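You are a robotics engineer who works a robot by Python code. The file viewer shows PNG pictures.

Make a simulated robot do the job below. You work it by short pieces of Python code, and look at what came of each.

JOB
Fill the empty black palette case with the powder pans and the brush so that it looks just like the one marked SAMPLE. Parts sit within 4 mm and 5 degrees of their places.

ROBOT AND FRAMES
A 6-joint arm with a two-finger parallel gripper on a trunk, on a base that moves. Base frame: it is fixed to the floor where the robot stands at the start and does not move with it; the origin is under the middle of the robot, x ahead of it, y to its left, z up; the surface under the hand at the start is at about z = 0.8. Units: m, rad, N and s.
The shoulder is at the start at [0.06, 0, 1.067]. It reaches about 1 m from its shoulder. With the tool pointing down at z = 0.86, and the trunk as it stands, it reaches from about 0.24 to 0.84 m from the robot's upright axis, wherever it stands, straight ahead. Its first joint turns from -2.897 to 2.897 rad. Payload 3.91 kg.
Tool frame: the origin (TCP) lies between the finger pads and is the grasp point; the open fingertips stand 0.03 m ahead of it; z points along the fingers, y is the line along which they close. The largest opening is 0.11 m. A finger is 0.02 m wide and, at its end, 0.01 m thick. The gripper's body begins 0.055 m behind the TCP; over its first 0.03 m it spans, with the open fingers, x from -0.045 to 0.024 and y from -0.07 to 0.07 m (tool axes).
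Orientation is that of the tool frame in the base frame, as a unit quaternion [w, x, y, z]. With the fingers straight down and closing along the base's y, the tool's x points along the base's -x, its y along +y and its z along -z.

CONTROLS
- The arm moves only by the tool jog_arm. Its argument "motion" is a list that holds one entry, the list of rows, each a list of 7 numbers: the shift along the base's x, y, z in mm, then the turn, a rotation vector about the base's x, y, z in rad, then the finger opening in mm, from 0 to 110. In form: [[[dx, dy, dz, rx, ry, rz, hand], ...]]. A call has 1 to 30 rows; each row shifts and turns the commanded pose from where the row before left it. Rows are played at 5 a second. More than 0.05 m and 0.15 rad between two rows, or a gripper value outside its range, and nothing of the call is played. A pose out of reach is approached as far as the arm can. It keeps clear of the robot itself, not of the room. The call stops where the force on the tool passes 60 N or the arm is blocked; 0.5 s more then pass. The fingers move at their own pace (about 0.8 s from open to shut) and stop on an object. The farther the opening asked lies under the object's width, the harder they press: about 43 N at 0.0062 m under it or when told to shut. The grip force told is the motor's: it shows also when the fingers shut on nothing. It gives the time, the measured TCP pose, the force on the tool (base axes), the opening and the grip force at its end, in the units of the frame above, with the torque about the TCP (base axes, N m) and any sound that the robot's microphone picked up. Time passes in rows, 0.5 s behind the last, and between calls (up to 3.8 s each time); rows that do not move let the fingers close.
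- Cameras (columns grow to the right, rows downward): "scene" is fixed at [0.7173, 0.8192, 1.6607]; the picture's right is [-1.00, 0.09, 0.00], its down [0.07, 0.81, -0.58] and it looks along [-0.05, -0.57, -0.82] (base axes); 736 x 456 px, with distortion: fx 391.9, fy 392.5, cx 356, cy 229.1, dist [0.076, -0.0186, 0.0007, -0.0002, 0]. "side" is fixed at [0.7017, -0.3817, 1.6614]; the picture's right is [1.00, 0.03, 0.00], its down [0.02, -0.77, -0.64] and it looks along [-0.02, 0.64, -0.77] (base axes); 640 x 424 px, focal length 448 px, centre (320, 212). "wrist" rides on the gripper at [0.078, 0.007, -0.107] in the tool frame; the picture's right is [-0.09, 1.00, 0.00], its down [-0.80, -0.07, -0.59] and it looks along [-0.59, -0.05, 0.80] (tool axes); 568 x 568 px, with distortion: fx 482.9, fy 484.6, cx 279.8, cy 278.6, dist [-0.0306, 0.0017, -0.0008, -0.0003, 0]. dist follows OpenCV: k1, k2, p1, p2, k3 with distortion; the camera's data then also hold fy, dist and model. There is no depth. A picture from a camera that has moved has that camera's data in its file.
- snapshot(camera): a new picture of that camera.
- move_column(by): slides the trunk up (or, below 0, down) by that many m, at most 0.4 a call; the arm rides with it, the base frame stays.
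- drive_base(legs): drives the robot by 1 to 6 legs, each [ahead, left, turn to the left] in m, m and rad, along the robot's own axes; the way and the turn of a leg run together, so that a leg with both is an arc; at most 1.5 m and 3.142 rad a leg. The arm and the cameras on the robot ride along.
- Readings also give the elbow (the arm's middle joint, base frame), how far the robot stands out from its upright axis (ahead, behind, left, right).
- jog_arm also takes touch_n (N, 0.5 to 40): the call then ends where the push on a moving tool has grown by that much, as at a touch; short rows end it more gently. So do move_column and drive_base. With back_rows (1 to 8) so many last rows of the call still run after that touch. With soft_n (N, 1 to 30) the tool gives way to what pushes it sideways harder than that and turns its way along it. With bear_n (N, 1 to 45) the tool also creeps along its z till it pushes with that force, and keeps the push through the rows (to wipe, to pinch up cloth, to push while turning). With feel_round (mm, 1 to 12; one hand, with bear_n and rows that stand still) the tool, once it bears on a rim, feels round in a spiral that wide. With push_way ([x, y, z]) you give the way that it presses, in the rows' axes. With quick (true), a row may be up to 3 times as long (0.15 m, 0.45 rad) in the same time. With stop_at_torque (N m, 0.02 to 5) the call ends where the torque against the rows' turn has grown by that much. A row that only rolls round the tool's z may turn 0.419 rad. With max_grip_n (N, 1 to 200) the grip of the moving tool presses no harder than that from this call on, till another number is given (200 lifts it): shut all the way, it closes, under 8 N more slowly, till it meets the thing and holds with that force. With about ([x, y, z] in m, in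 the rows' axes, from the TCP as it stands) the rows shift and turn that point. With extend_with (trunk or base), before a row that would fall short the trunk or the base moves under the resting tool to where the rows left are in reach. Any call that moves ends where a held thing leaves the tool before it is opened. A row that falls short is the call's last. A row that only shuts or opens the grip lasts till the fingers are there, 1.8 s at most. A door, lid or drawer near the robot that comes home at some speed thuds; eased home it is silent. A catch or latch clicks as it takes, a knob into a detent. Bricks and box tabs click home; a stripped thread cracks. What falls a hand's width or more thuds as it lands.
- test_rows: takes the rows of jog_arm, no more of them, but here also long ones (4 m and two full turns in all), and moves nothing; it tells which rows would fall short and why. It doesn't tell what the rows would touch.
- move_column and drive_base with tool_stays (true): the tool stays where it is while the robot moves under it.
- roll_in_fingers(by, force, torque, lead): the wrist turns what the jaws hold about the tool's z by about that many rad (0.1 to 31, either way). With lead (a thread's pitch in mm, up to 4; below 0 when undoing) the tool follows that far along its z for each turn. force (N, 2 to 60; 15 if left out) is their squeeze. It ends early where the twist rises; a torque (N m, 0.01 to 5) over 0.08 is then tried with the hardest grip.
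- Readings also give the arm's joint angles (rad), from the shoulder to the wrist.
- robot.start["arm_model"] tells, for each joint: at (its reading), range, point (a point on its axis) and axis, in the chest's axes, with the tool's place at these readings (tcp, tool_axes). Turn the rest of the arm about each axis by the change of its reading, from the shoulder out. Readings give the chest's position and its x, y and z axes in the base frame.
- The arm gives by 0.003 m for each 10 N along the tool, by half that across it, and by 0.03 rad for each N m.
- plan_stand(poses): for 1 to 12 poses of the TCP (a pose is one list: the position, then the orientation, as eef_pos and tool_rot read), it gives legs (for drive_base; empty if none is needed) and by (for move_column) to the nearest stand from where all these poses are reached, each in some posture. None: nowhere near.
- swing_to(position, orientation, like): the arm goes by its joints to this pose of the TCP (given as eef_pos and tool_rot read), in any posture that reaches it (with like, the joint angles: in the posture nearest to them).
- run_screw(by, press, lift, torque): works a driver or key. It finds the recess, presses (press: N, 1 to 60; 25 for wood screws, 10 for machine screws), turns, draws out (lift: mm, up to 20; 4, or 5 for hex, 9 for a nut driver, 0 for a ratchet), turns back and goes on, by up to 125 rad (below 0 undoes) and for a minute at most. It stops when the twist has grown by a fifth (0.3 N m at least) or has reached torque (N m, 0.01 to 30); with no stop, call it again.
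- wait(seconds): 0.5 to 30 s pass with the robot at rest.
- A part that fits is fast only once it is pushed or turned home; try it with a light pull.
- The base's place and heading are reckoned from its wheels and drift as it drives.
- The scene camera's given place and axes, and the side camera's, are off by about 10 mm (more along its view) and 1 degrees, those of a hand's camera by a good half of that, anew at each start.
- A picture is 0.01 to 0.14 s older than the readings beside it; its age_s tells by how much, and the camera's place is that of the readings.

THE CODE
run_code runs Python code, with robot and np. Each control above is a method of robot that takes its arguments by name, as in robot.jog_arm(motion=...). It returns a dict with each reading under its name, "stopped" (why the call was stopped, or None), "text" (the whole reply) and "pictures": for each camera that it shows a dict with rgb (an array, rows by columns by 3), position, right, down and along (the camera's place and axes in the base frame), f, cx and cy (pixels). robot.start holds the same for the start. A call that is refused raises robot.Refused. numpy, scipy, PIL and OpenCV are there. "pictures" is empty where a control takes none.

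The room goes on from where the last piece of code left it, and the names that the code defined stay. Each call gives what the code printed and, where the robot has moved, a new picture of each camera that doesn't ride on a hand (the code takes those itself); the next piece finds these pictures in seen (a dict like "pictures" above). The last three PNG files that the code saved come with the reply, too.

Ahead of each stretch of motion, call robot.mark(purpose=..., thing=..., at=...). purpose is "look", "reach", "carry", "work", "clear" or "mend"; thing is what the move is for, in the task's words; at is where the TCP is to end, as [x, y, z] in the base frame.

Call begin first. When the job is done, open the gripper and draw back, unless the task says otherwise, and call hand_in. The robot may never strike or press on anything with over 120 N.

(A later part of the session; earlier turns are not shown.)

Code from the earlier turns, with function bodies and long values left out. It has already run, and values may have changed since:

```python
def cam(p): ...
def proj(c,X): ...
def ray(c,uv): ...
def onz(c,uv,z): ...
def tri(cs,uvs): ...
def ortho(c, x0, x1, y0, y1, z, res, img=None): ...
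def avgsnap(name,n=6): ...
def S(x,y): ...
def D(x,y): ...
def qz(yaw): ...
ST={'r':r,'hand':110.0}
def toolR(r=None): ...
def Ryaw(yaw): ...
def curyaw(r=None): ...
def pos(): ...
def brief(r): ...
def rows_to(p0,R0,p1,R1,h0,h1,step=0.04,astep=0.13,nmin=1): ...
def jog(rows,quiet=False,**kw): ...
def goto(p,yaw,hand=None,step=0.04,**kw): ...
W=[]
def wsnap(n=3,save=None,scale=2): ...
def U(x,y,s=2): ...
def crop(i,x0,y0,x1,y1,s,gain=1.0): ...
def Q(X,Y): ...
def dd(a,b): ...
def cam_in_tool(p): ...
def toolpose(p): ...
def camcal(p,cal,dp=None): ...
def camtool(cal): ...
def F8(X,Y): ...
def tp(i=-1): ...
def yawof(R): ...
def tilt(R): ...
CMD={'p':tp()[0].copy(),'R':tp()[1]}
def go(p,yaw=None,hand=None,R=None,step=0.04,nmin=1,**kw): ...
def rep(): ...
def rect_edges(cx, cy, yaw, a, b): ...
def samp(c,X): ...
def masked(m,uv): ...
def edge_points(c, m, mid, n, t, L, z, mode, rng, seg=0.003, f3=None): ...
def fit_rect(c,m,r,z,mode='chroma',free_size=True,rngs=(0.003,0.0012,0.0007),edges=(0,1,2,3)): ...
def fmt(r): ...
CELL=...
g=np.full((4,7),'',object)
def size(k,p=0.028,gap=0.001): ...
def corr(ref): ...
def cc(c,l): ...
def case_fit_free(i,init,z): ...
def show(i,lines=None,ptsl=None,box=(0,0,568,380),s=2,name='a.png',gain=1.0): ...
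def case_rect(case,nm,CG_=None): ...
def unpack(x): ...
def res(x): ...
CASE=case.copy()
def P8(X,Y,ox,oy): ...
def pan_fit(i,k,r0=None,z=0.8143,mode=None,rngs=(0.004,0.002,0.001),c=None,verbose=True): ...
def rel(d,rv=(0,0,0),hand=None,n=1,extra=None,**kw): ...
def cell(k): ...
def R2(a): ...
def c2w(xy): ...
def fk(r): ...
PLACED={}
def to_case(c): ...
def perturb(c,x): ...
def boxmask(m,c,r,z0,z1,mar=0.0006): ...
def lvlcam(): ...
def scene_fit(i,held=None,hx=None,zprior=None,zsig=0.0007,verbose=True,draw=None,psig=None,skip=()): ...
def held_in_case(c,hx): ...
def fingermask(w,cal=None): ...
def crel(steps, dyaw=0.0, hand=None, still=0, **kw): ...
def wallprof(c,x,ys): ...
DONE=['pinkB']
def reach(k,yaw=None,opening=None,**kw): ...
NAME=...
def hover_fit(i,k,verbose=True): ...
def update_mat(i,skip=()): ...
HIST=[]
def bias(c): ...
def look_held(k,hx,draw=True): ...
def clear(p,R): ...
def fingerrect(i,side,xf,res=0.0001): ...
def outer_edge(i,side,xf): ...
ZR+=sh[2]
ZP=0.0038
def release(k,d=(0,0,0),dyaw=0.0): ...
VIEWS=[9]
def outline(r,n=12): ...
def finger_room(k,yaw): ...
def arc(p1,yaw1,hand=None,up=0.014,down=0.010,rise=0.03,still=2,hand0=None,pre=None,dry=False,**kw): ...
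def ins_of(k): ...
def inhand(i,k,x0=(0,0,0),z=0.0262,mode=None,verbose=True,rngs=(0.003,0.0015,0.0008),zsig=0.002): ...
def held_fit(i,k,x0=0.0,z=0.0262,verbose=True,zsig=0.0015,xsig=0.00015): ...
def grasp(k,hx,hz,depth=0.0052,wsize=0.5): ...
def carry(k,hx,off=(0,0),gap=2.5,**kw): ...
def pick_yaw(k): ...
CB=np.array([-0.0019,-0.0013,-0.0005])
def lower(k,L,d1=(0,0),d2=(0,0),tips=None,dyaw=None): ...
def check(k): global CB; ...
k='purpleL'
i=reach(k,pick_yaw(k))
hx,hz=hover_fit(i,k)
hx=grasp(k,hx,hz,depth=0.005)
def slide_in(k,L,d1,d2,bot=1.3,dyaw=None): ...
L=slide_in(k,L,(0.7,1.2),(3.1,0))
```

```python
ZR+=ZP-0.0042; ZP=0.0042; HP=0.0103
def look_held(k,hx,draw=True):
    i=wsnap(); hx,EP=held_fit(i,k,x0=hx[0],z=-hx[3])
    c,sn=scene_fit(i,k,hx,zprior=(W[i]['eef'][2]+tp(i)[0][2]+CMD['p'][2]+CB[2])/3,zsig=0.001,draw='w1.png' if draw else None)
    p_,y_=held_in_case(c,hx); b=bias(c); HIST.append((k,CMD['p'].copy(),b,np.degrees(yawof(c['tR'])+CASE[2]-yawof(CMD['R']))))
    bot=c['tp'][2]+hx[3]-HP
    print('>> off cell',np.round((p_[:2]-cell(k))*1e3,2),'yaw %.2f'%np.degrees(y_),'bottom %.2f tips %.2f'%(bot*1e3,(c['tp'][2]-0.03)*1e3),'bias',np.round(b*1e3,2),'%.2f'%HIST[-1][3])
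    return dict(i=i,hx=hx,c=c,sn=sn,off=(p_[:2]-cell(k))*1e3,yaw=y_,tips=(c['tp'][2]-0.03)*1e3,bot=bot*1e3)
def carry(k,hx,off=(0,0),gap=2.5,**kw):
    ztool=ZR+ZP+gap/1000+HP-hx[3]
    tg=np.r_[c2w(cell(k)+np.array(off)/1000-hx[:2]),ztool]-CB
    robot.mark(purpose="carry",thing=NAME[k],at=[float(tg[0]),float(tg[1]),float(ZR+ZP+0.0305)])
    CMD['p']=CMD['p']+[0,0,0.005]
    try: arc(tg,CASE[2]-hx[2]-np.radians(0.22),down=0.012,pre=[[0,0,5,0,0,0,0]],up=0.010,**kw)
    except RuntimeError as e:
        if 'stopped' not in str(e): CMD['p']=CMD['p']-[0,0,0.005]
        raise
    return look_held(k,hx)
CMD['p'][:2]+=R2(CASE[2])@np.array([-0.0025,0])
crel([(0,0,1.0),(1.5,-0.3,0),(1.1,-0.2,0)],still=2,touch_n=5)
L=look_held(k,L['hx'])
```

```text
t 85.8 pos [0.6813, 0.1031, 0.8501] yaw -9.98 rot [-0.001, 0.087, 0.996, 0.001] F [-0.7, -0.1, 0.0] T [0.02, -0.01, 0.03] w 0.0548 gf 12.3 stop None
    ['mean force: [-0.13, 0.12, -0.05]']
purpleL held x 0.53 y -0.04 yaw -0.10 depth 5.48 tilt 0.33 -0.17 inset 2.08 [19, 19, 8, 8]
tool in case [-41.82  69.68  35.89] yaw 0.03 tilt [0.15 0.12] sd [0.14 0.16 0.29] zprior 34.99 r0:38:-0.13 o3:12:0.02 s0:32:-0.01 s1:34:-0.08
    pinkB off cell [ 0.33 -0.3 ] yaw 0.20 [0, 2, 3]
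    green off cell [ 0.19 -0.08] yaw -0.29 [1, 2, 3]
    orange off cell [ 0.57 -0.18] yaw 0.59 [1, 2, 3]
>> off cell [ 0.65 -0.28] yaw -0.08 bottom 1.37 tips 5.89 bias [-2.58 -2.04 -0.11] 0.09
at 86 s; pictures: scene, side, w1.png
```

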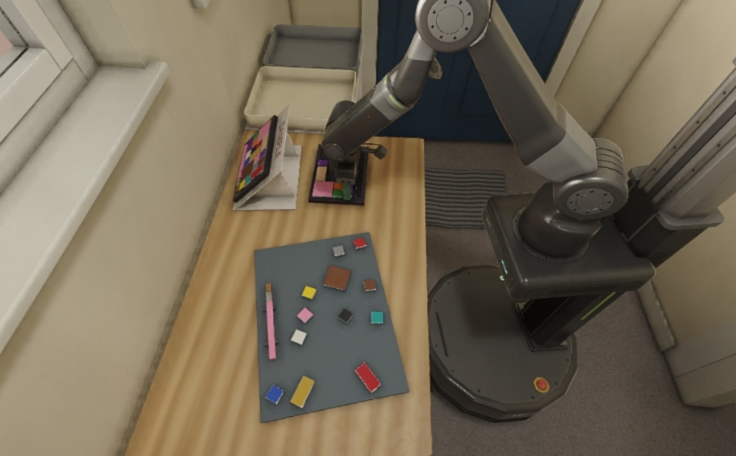

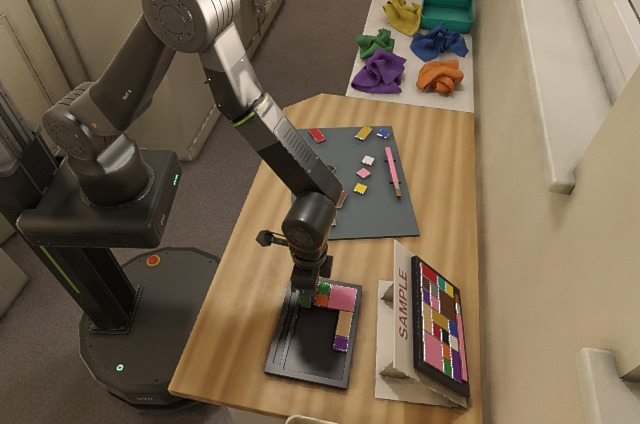

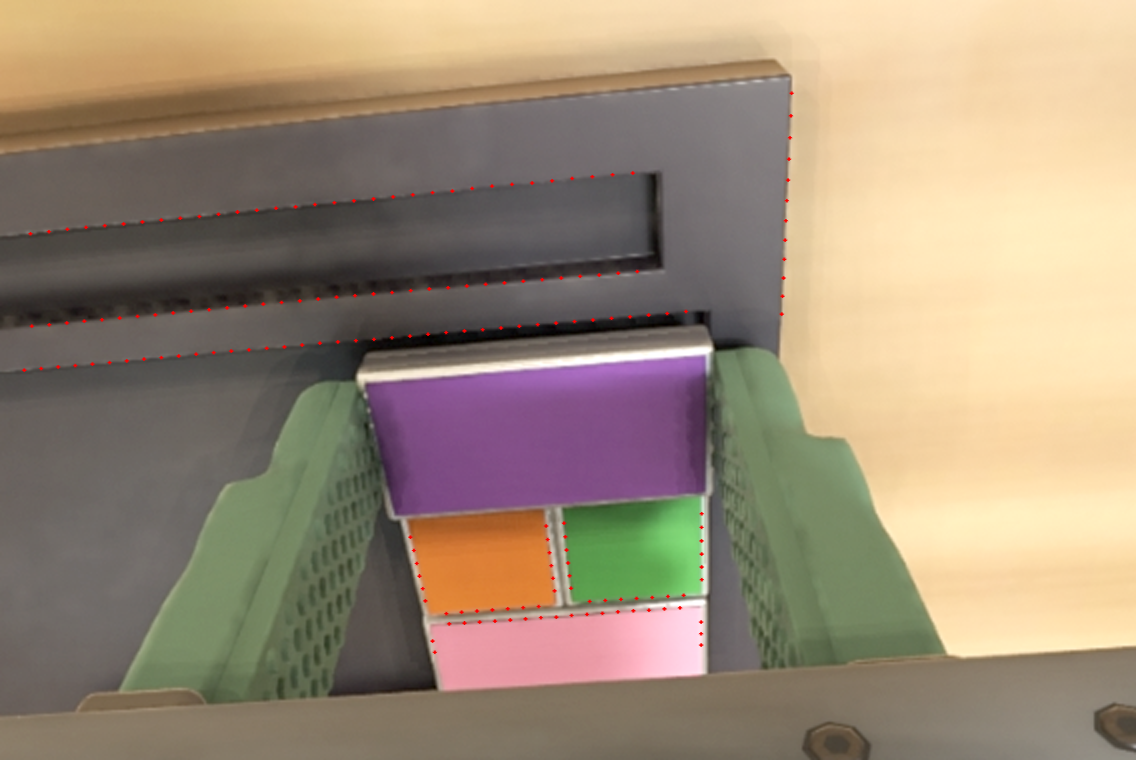

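```python
for n_,(p_,js) in L['sn'].items():
    if len(js)>=3: PLACED[n_]=p_
crel([(-0.4,0.15,-1.0),(0,0,-1.8),(0,0,-1.2)],still=1,touch_n=5)
L=look_held(k,L['hx'])
if not ST['r']['stopped']: c=release(k)
```

```text
t 86.8 pos [0.6802, 0.1028, 0.8455] yaw -9.98 rot [-0.001, 0.087, 0.996, 0.001] F [0.4, 0.0, -0.5] T [0.0, -0.04, 0.03] w 0.0548 gf 13.0 stop None
purpleL held x 0.56 y -0.05 yaw -0.10 depth 5.54 tilt 0.48 -0.33 inset 2.05 [19, 19, 8, 8]
tool in case [-42.22  69.48  31.33] yaw -0.01 tilt [0.14 0.16] sd [0.18 0.17 0.35] zprior 30.62 r0:18:-0.13 o3:12:0.03 s0:31:0.05 s1:34:-0.12
    pinkB off cell [ 0.45 -0.3 ] yaw 0.03 [0]
    green off cell [ 0.38 -0.17] yaw -0.20 [1, 2, 3]
    orange off cell [ 0.7  -0.36] yaw 0.59 [1, 2, 3]
>> off cell [ 0.26 -0.49] yaw -0.12 bottom -3.13 tips 1.33 bias [-2.64 -2.39 -0.68] 0.05
t 87.7 pos [0.6801, 0.1032, 0.8458] yaw -9.98 rot [-0.002, 0.087, 0.996, 0.001] F [0.3, -0.3, -0.5] T [0.03, -0.02, 0.0] w 0.0608 gf 0.0 stop None
    ['mean force: [-0.03, -0.11, 0.05]']
tool in case [-42.37  69.82  31.75] yaw 0.01 tilt [0.21 0.12] sd [0.14 0.18 0.21] zprior 30.79 r0:18:-0.13 o3:12:0.04 s0:31:0.07 s1:33:-0.10
    pinkB off cell [ 0.63 -0.3 ] yaw 0.02 [0]
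    green off cell [ 0.59 -0.19] yaw -0.16 [0, 1, 2, 3]
    orange off cell [ 0.86 -0.41] yaw 0.54 [0, 1, 2, 3]
    purpleL off cell [ 0.48 -0.01] yaw 0.02 [0, 1, 2, 3]
bias [-2.73 -2.03 -0.25]
at 88 s; pictures: scene, side, w1.png
```

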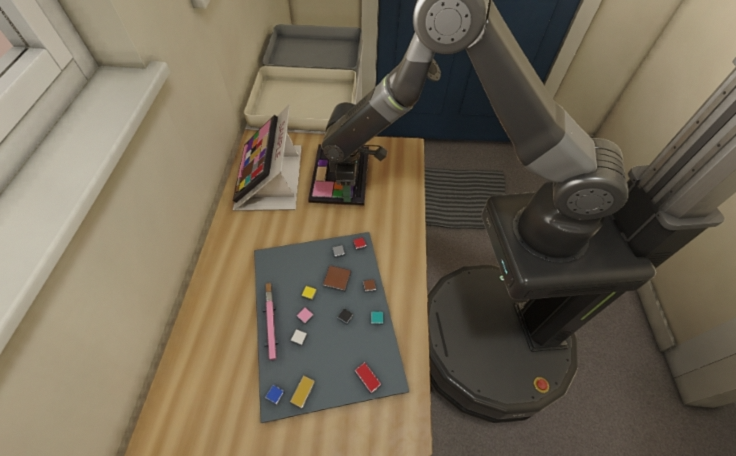

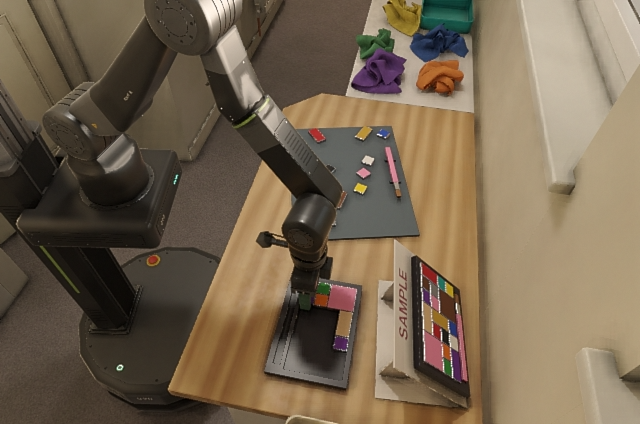

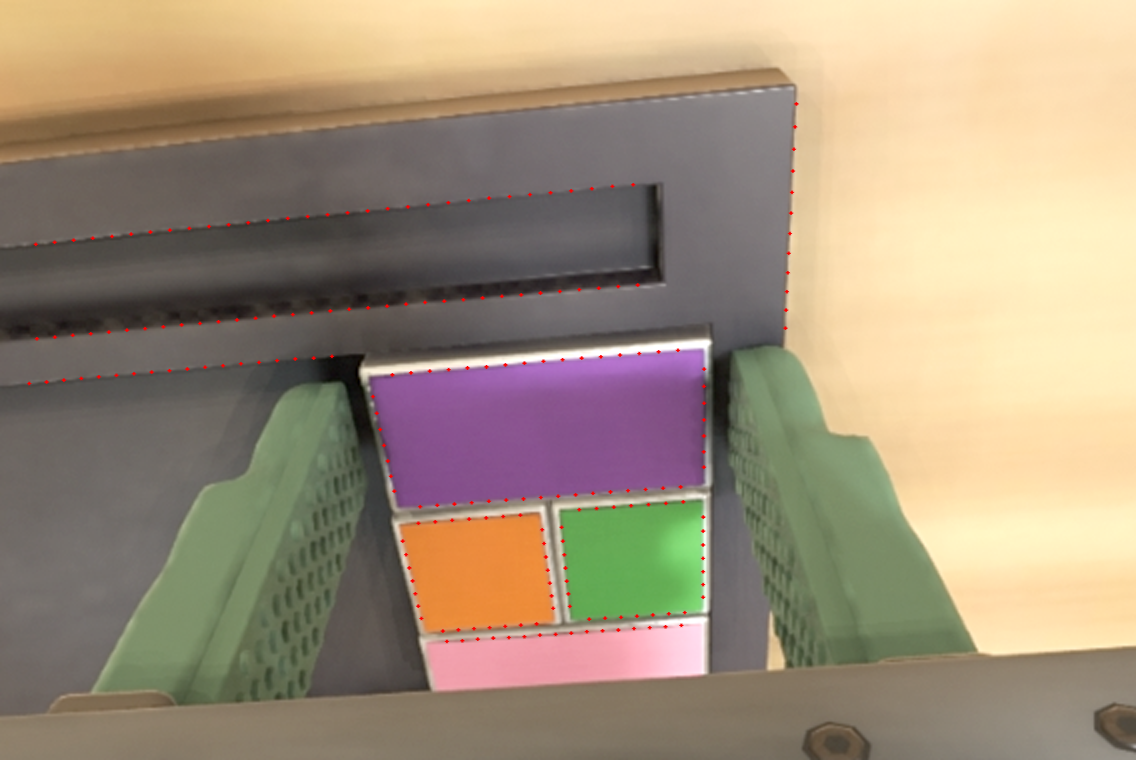

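```python
def fetch(k,off,depth=0.005,yaw=None):
    i=reach(k,pick_yaw(k) if yaw is None else yaw); hx,hz=hover_fit(i,k); update_mat(i,skip=[k])
    import shutil; shutil.copy('w1.png','w0.png')
    assert abs(hx[0])<0.006 and abs(hx[1])<0.0032 and abs(hx[2])<np.radians(12) and abs(hz+hx[3])<0.0022, 'look again'
    hx=grasp(k,hx,hz,depth=depth)
    return carry(k,hx,off=off)
def nb(k):
    # how far pan k may go towards +x / +y before it meets a placed neighbour (mm off its cell)
    r0,c0,nr,nc=CELL[k]; o={}
    for nm,cells,ax in (('far',[(r0-1,c) for c in range(c0,c0+nc)],0),('left',[(r,c0-1) for r in range(r0,r0+nr)],1),('near',[(r0+nr,c) for c in range(c0,c0+nc)],0),('right',[(r,c0+nc) for r in range(r0,r0+nr)],1)):
        for r,c in cells:
            if 0<=r<4 and 0<=c<7 and g[r,c] in PLACED:
                n_=g[r,c]; o[nm+' '+n_]=(np.round((PLACED[n_][:2]-cell(n_))*1e3,2).tolist(),round(float(np.degrees(PLACED[n_][2])),2))
    print(o)
k='redS'; nb(k); L=fetch(k,(-0.9,-0.7))
```

```text
{'far tan': ([-0.29, -0.16], -0.58), 'left pinkB': ([0.33, -0.3], 0.2)}
redS [(12.9, 34.9), (-77.1, 15.2)]
t 89.9 pos [0.6682, 0.2785, 0.8584] yaw 12.97 rot [-0.004, -0.113, 0.994, 0.0] F [-0.4, 0.7, 0.5] T [-0.02, -0.02, -0.02] w 0.0367 gf 0.1 stop None
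    ['mean force: [-0.1, 0.34, -0.41]']
tool [0.6688 0.2805 0.8575] yaw 12.92 tilt [-0.03  0.5 ] | minus cmd [-0.28 -0.76 -1.38] [-0.03  0.5   0.06] | eef-tool [-0.61 -2.03  0.88]
redS under hand x -0.10 y 0.31 yaw 0.05 depth -11.25 [7, 7, 7, 7] res 0.032 | flat x -0.0005 y 0.0004 yaw 0.03 a 24.97 b 24.71
height over the pan: by size 40.95, by pose 40.31
t 92.2 pos [0.6667, 0.2792, 0.8423] yaw 12.86 rot [-0.004, -0.112, 0.994, -0.001] F [0.2, 0.4, -0.7] T [0.02, 0.01, 0.0] w 0.0268 gf 12.8 stop None
    ['mean force: [-0.04, -0.05, 0.02]']
tool [0.6675 0.2814 0.8427] yaw 12.98 tilt [-0.05  0.23] | minus cmd [-1.26 -0.2  -0.3 ] [-0.05  0.23  0.06] | eef-tool [-0.8  -2.16 -0.37]
redS held x -0.05 y 0.15 yaw 0.13 depth 4.97 tilt 0.09 0.10 inset 2.15 [8, 8, 8, 8]
t 95.5 pos [0.7274, 0.0506, 0.8564] yaw -9.98 rot [-0.001, 0.087, 0.996, 0.001] F [0.3, 0.6, -0.3] T [0.02, -0.04, 0.04] w 0.0268 gf 12.9 stop None
    ['mean force: [-0.25, -0.2, 0.01]']
redS held x -0.04 y 0.01 yaw 0.06 depth 4.88 tilt 0.02 0.03 inset 2.21 [8, 8, 8, 8]
tool in case [13.58 26.47 42.09] yaw 0.07 tilt [0.35 0.3 ] sd [0.29 0.18 0.3 ] zprior 41.40 r1:15:-0.00 o1:37:0.10 o3:34:0.05
    pinkB off cell [ 0.18 -0.44] yaw 0.03 [0, 1, 3]
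    tan off cell [-0.38 -0.16] yaw -0.45 [1]
    purpleS off cell [ 0.02 -0.64] yaw -0.32 [0, 2]
    green off cell [ 0.1  -0.22] yaw -0.06 [0, 1, 2, 3]
    orange off cell [ 0.44 -0.38] yaw 0.74 [0, 1, 2, 3]
    purpleL off cell [ 0.14 -0.06] yaw 0.12 [1, 2, 3]
>> off cell [-0.62 -1.32] yaw 0.13 bottom 6.97 tips 12.09 bias [-1.83 -2.18  0.11] 0.42
at 95 s; pictures: scene, side, w0.png, w2.png, w1.png
```

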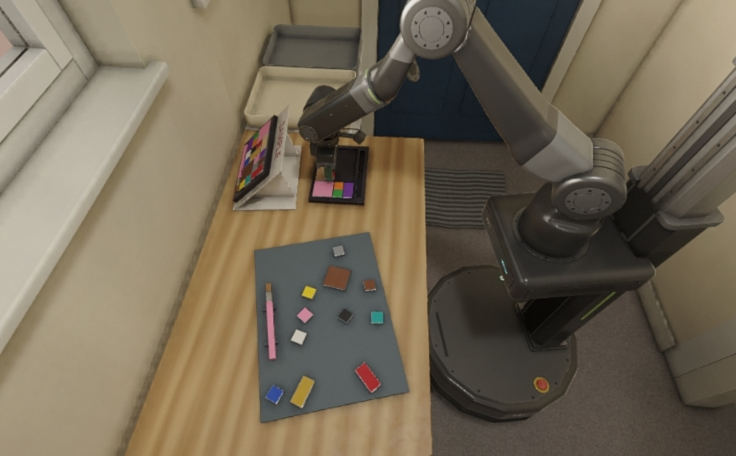

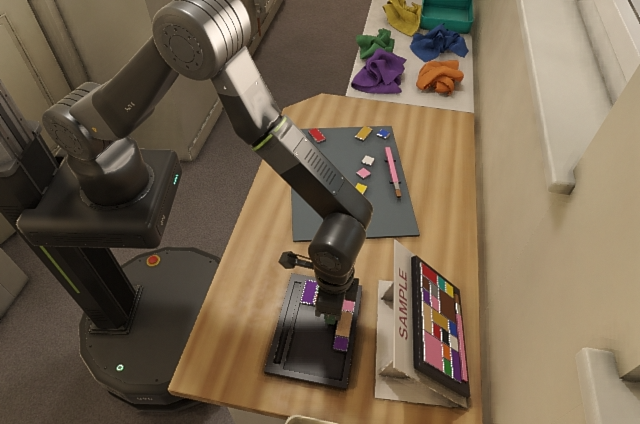

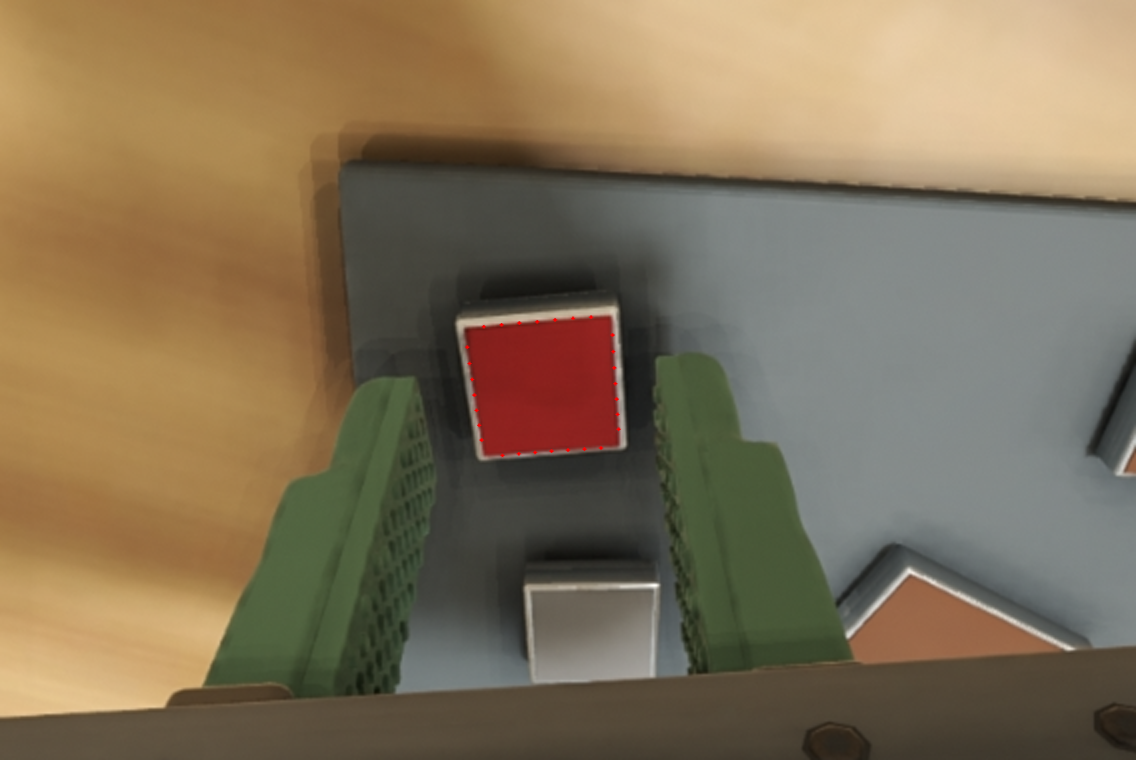

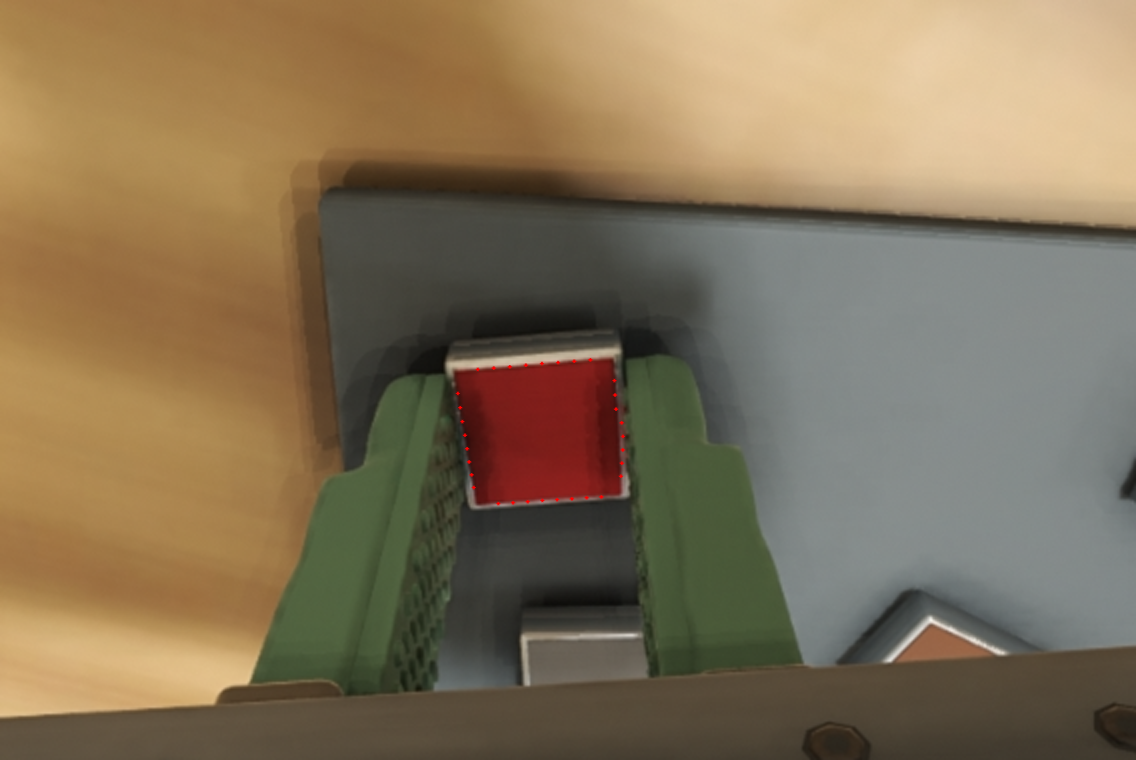

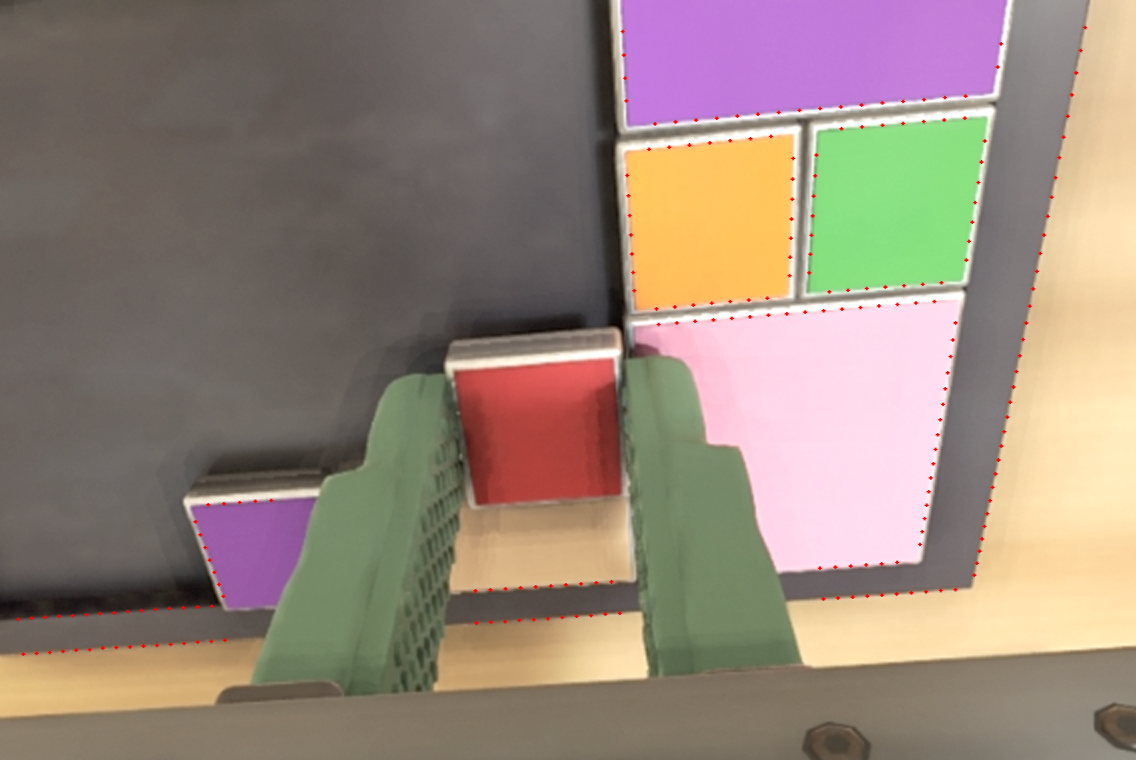

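```python
def lower(k,L,d1=(0,0),d2=(0,0),tips=None,dyaw=None):
    tips=ZP*1e3+0.5 if tips is None else tips; dz=tips-L['tips']
    for n_,(p_,js) in L['sn'].items():
        if len(js)>=3: PLACED[n_]=p_
    crel([(*d1,dz*0.25),(0,0,dz*0.4),(0,0,dz*0.25),(d2[0]/2,d2[1]/2,dz*0.1),(d2[0]/2,d2[1]/2,0)],dyaw=-L['yaw'] if dyaw is None else dyaw,still=2,touch_n=4.5)
    return look_held(k,L['hx'])
def finish(k,L,tgt=(0,0),tol=0.5):
    assert not ST['r']['stopped']
    d=np.array(tgt)-L['off']; assert np.abs(d).max()<1.5 and L['bot']<1.5
    if np.abs(d).max()<tol: return release(k)
    return release(k,(*(d*0.8),0))
L=lower(k,L,(0,0.3),(0.6,0.8)); c=finish(k,L,(0,-0.2))
```

```text
t 97.0 pos [0.7293, 0.0502, 0.8485] yaw -9.98 rot [-0.001, 0.087, 0.996, 0.001] F [0.5, -0.3, -0.3] T [-0.02, 0.02, 0.0] w 0.0268 gf 12.5 stop None
    ['mean force: [-0.14, -0.16, 0.47]']
redS held x -0.02 y 0.01 yaw 0.04 depth 4.82 tilt 0.02 0.07 inset 2.21 [8, 8, 8, 8]
tool in case [14.15 26.28 34.14] yaw 0.07 tilt [0.31 0.29] sd [0.24 0.15 0.26] zprior 33.64 r1:13:0.01 o1:36:0.09 o3:34:0.04
    pinkB off cell [ 0.   -0.48] yaw -0.01 [0, 1, 3]
    tan off cell [-0.49 -0.16] yaw -0.62 [1]
    purpleS off cell [-0.03 -0.66] yaw -0.24 [0, 2]
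    green off cell [-0.01 -0.24] yaw -0.04 [0, 1, 2, 3]
    orange off cell [ 0.33 -0.39] yaw 0.88 [0, 1, 2, 3]
    purpleL off cell [ 0.06 -0.07] yaw 0.12 [1, 2, 3]
>> off cell [-0.03 -1.54] yaw 0.11 bottom -1.04 tips 4.14 bias [-2.09 -3.46 -0.46] 0.56
t 98.1 pos [0.7293, 0.0521, 0.8482] yaw -9.98 rot [-0.002, 0.087, 0.996, 0.001] F [-0.1, -0.2, 0.5] T [0.02, 0.01, 0.02] w 0.0327 gf 0.0 stop None
    ['mean force: [0.03, -0.14, 0.3]']
tool in case [13.65 27.96 34.59] yaw -0.02 tilt [0.21 0.38] sd [0.21 0.15 0.23] zprior 33.74 r1:13:0.02 o1:35:0.11 o3:34:0.00
    pinkB off cell [-0.07 -0.01] yaw -0.13 [0, 1, 3]
    tan off cell [-0.47 -0.5 ] yaw -0.52 [0, 1, 3]
    purpleS off cell [-0.07 -1.06] yaw -0.30 [0, 2]
    green off cell [-0.11 -0.19] yaw -0.11 [0, 1, 2, 3]
    orange off cell [ 0.18 -0.38] yaw 0.76 [0, 1, 2, 3]
    purpleL off cell [-0.08  0.01] yaw 0.06 [1, 2, 3]
    redS off cell [-0.43  0.13] yaw 0.04 [0, 1, 2, 3]
bias [-2.49 -2.76 -0.01]
at 98 s; pictures: scene, side, w1.png
```

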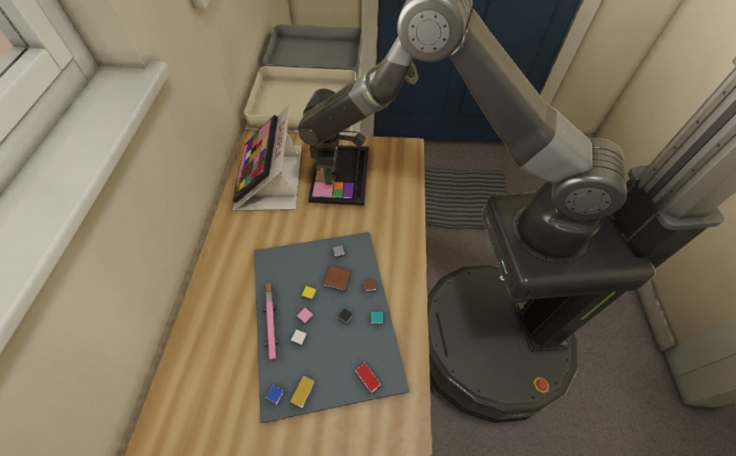

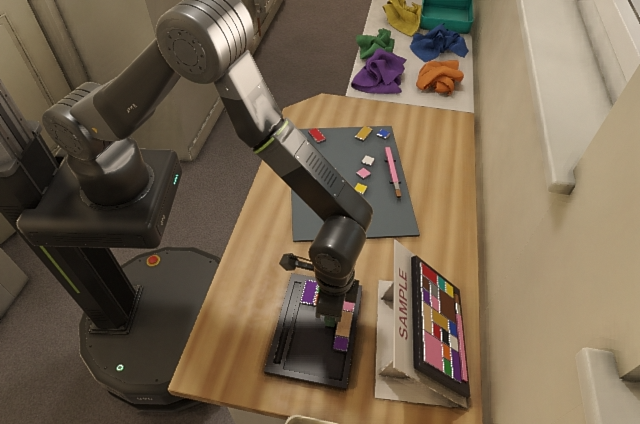

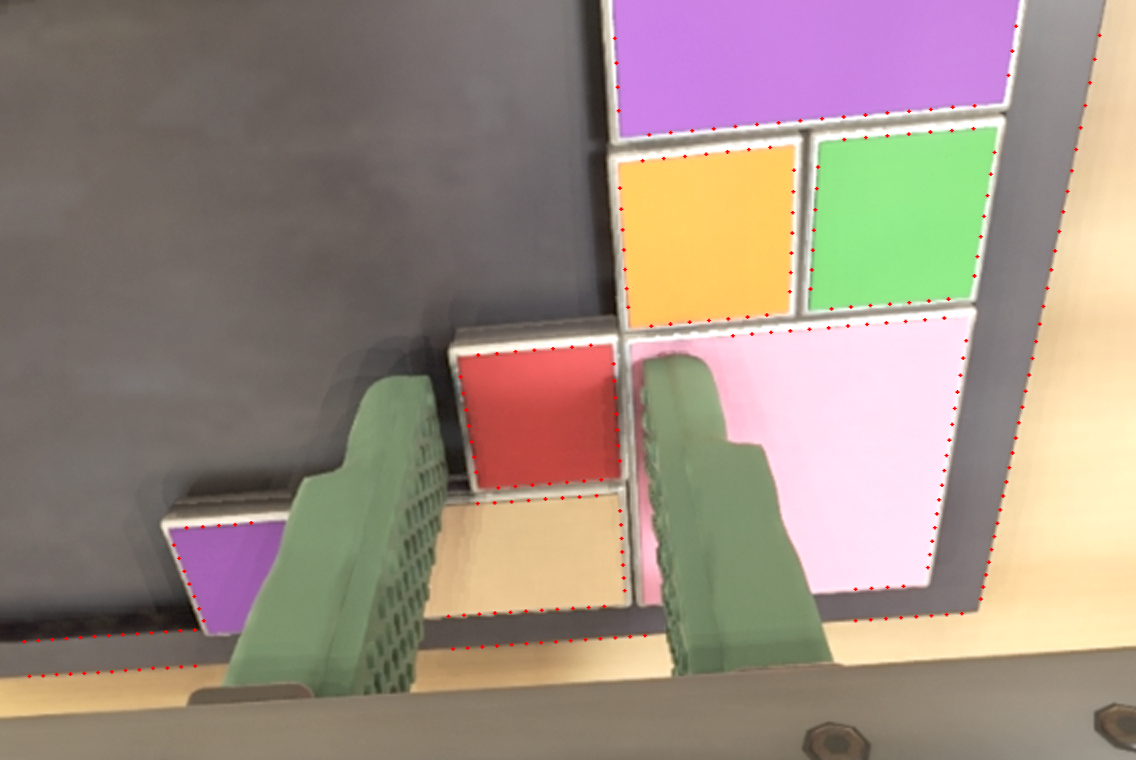

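```python
TIPS=ZP*1e3+0.9
CB[1]=-0.0023
k='black'; nb(k); L=fetch(k,(-0.9,-0.8))
```

```text
{'far redS': ([-0.43, 0.13], 0.04), 'left orange': ([0.18, -0.38], 0.76)}
black [(-43.5, 32.4), (46.5, 28.3)]
t 101.4 pos [0.7176, 0.4733, 0.8572] yaw -43.28 rot [-0.002, 0.369, 0.93, 0.003] F [-0.1, 0.7, -0.4] T [0.01, -0.02, -0.01] w 0.0357 gf 0.0 stop None
    ['mean force: [0.0, 0.0, -0.37]']
tool [0.719  0.4712 0.855 ] yaw -43.29 tilt [0.37 0.1 ] | minus cmd [-1.19 -1.81 -3.87] [0.37 0.1  0.22] | eef-tool [-1.43  2.11  2.17]
black under hand x 0.99 y -0.73 yaw 4.59 depth -9.38 [7, 7, 7, 7] res 0.017 | flat x 0.0009 y -0.0007 yaw 4.62 a 24.91 b 24.88
height over the pan: by size 39.08, by pose 39.08
t 103.4 pos [0.7198, 0.4698, 0.844] yaw -38.90 rot [-0.001, 0.333, 0.943, 0.002] F [-0.7, 0.9, 1.4] T [0.01, 0.03, -0.02] w 0.0273 gf 11.2 stop None
    ['mean force: [0.0, -0.02, 0.29]']
tool [0.7205 0.4713 0.8437] yaw -38.94 tilt [0.2  0.08] | minus cmd [ 0.11 -0.49 -0.8 ] [ 0.2   0.08 -0.01] | eef-tool [-0.74 -1.5   0.28]
black held x -1.09 y 0.16 yaw 0.07 depth 4.69 tilt -0.02 0.12 inset 2.25 [8, 8, 8, 8]
t 107.4 pos [0.7025, 0.0576, 0.856] yaw -10.21 rot [-0.001, 0.089, 0.996, 0.001] F [-0.7, 0.0, -0.1] T [-0.02, 0.03, 0.0] w 0.0272 gf 12.0 stop None
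    ['mean force: [0.06, 0.19, -0.19]']
black held x -1.05 y 0.15 yaw -0.06 depth 4.71 tilt -0.02 0.19 inset 2.24 [8, 8, 8, 8]
tool in case [-13.73  28.32  41.58] yaw -0.04 tilt [ 0.23 -0.01] sd [0.14 0.22 0.28] zprior 41.12 r0:30:-0.05 o3:39:-0.00 s1:39:-0.13
    pinkB off cell [0.19 0.05] yaw -0.03 [0, 3]
    tan off cell [-0.16 -0.54] yaw -0.60 [0, 3]
    purpleS off cell [-0.07 -0.95] yaw -0.35 [2]
    green off cell [ 0.22 -0.26] yaw -0.04 [0, 1, 2, 3]
    orange off cell [ 0.6  -0.41] yaw 0.79 [0, 3]
    purpleL off cell [ 0.32 -0.06] yaw 0.06 [0, 1, 2, 3]
    redS off cell [-0.03  0.27] yaw -0.09 [1, 2]
>> off cell [-0.78  0.6 ] yaw -0.10 bottom 6.29 tips 11.58 bias [-1.95 -1.06 -0.61] 0.25
at 107 s; pictures: scene, side, w0.png, w2.png, w1.png
```

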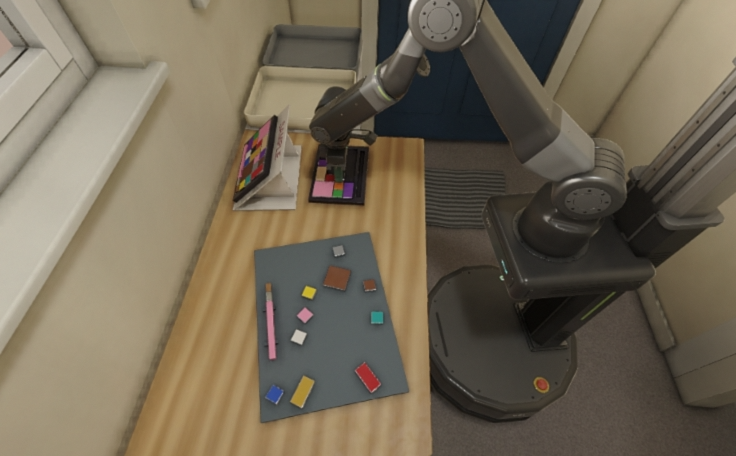

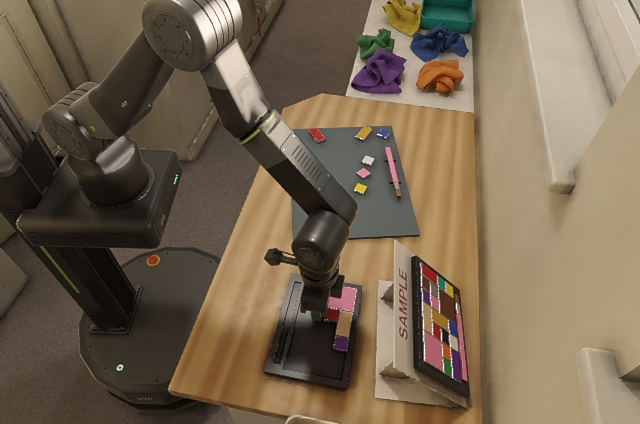

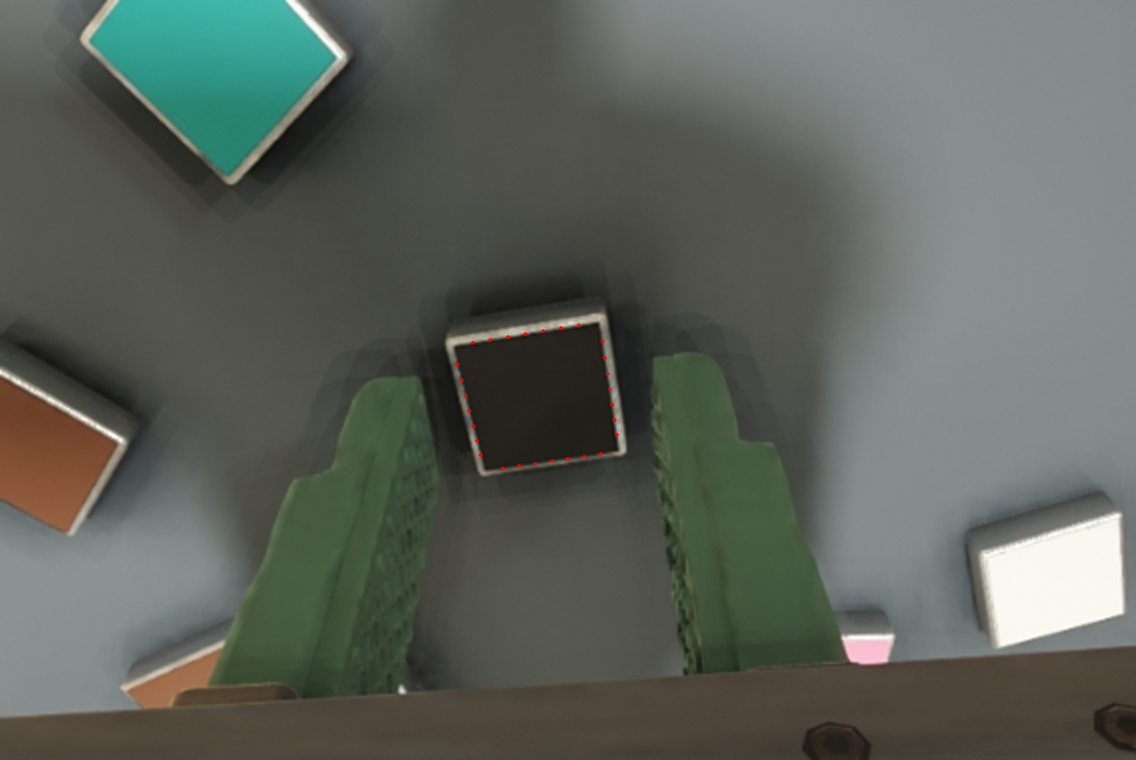

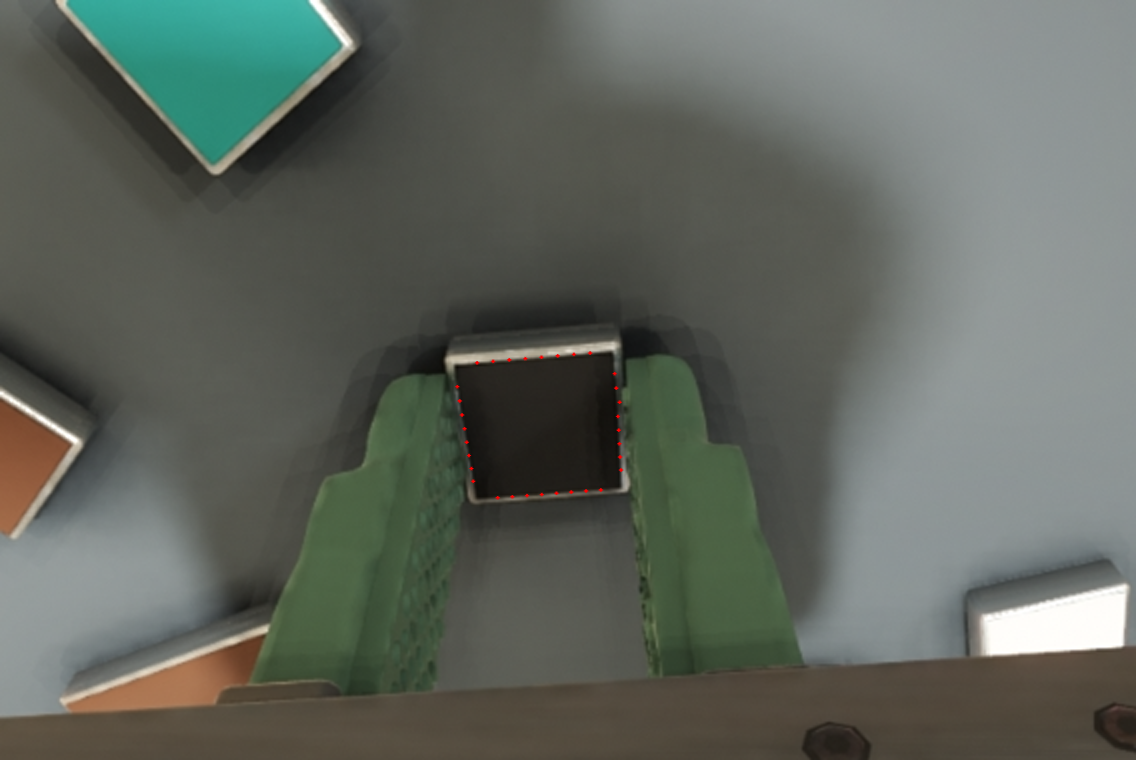

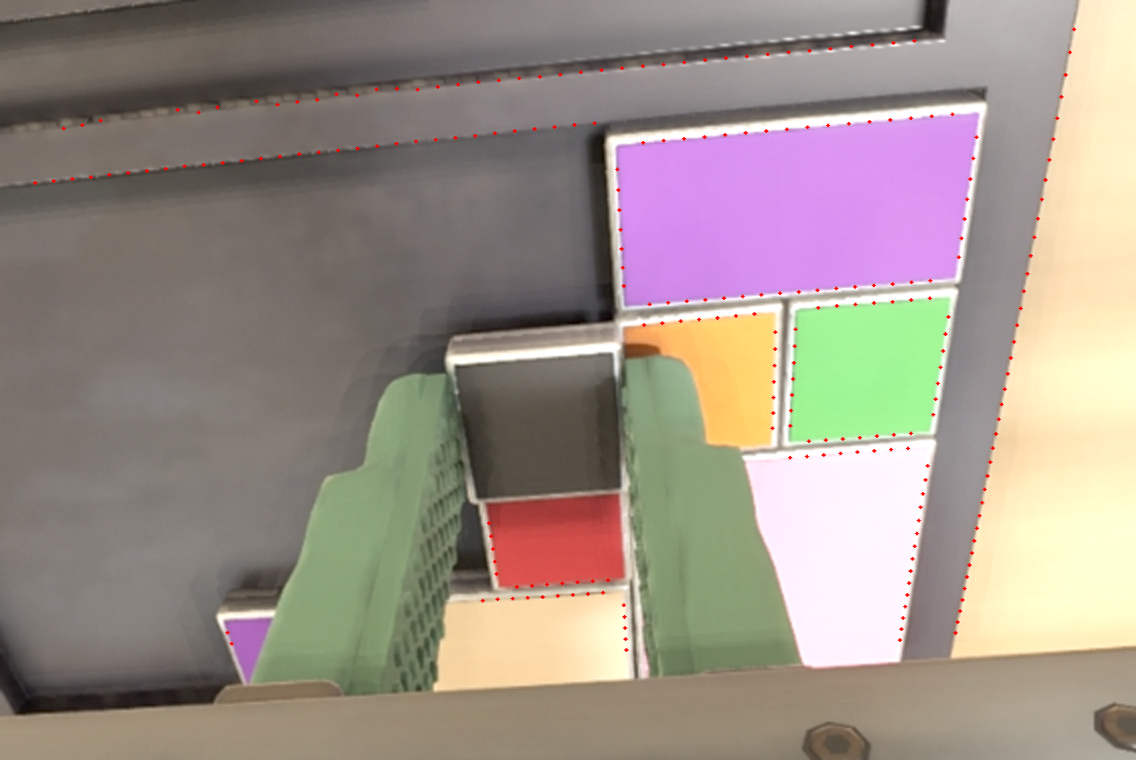

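```python
crel([(0.2,-1.2,-0.8)],still=1)
L=look_held(k,L['hx'])
assert L['off'][1]<-0.1 and L['off'][0]<0.3
L=lower(k,L,(0,0),(-0.1-L['off'][0],max(0,-0.3-L['off'][1])),tips=TIPS); c=finish(k,L,(0,-0.3),tol=0.6)
```

```text
t 108.0 pos [0.701, 0.0562, 0.8556] yaw -10.21 rot [-0.001, 0.089, 0.996, 0.001] F [0.4, -0.1, -0.5] T [0.01, 0.0, 0.01] w 0.0272 gf 12.4 stop None
black held x -1.03 y 0.17 yaw -0.04 depth 4.68 tilt -0.01 0.21 inset 2.21 [8, 8, 8, 7]
tool in case [-13.7   26.57  41.42] yaw -0.02 tilt [ 0.35 -0.01] sd [0.16 0.24 0.37] zprior 40.75 r0:30:-0.06 o3:39:0.01 s1:40:-0.12
    pinkB off cell [0.18 0.05] yaw 0.02 [0, 3]
    tan off cell [-0.3 -0.5] yaw -0.69 [0]
    green off cell [ 0.2  -0.25] yaw -0.04 [0, 1, 2, 3]
    orange off cell [ 0.57 -0.44] yaw 0.75 [0, 3]
    purpleL off cell [ 0.3  -0.09] yaw 0.07 [0, 1, 2, 3]
    redS off cell [-0.14  0.28] yaw 0.06 [1, 2]
>> off cell [-0.73 -1.07] yaw -0.06 bottom 6.10 tips 11.42 bias [-2.21 -1.56  0.03] 0.27
t 109.5 pos [0.7027, 0.0563, 0.8492] yaw -10.21 rot [-0.001, 0.089, 0.996, 0.001] F [-0.6, -0.2, 0.1] T [-0.01, -0.02, -0.04] w 0.0272 gf 12.6 stop None
    ['mean force: [-0.16, -0.14, -0.04]']
black held x -1.01 y 0.16 yaw 0.03 depth 4.63 tilt -0.01 0.25 inset 2.19 [8, 8, 8, 7]
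tool in case [-13.05  26.67  34.15] yaw -0.04 tilt [ 0.31 -0.01] sd [0.14 0.22 0.39] zprior 34.18 r0:28:-0.06 o3:37:-0.01 s1:38:-0.11
    pinkB off cell [0.21 0.03] yaw 0.04 [0, 3]
    tan off cell [-0.18 -0.51] yaw -0.81 [0]
    green off cell [ 0.23 -0.28] yaw -0.03 [0, 1, 2, 3]
    orange off cell [ 0.58 -0.43] yaw 0.72 [0, 3]
    purpleL off cell [ 0.33 -0.1 ] yaw 0.08 [0, 1, 2, 3]
    redS off cell [0.42 0.32] yaw -0.21 [1, 2]
>> off cell [-0.05 -1.01] yaw -0.01 bottom -1.22 tips 4.15 bias [-2.3  -2.23 -0.92] 0.20
t 110.4 pos [0.7026, 0.0567, 0.8493] yaw -10.21 rot [-0.001, 0.089, 0.996, 0.002] F [-0.1, 0.5, -0.4] T [0.0, 0.0, 0.0] w 0.0328 gf 0.1 stop None
    ['mean force: [-0.01, 0.07, 0.1]']
tool in case [-13.34  27.12  34.54] yaw -0.07 tilt [ 0.16 -0.11] sd [0.12 0.17 0.25] zprior 34.25 r0:28:-0.07 o3:37:-0.02 s1:42:-0.12
    pinkB off cell [0.28 0.06] yaw 0.03 [0, 3]
    tan off cell [ 0.1  -0.55] yaw -0.72 [0, 3]
    green off cell [ 0.27 -0.27] yaw 0.01 [0, 1, 2, 3]
    orange off cell [ 0.57 -0.26] yaw 0.79 [0, 3]
    purpleL off cell [ 0.33 -0.1 ] yaw 0.08 [0, 1, 2, 3]
    redS off cell [0.75 0.18] yaw -0.09 [0, 1, 2, 3]
    black off cell [ 0.51 -0.68] yaw -0.01 [0, 1, 2, 3]
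bias [-2.64 -2.28 -0.53]
at 110 s; pictures: scene, side, w1.png
```

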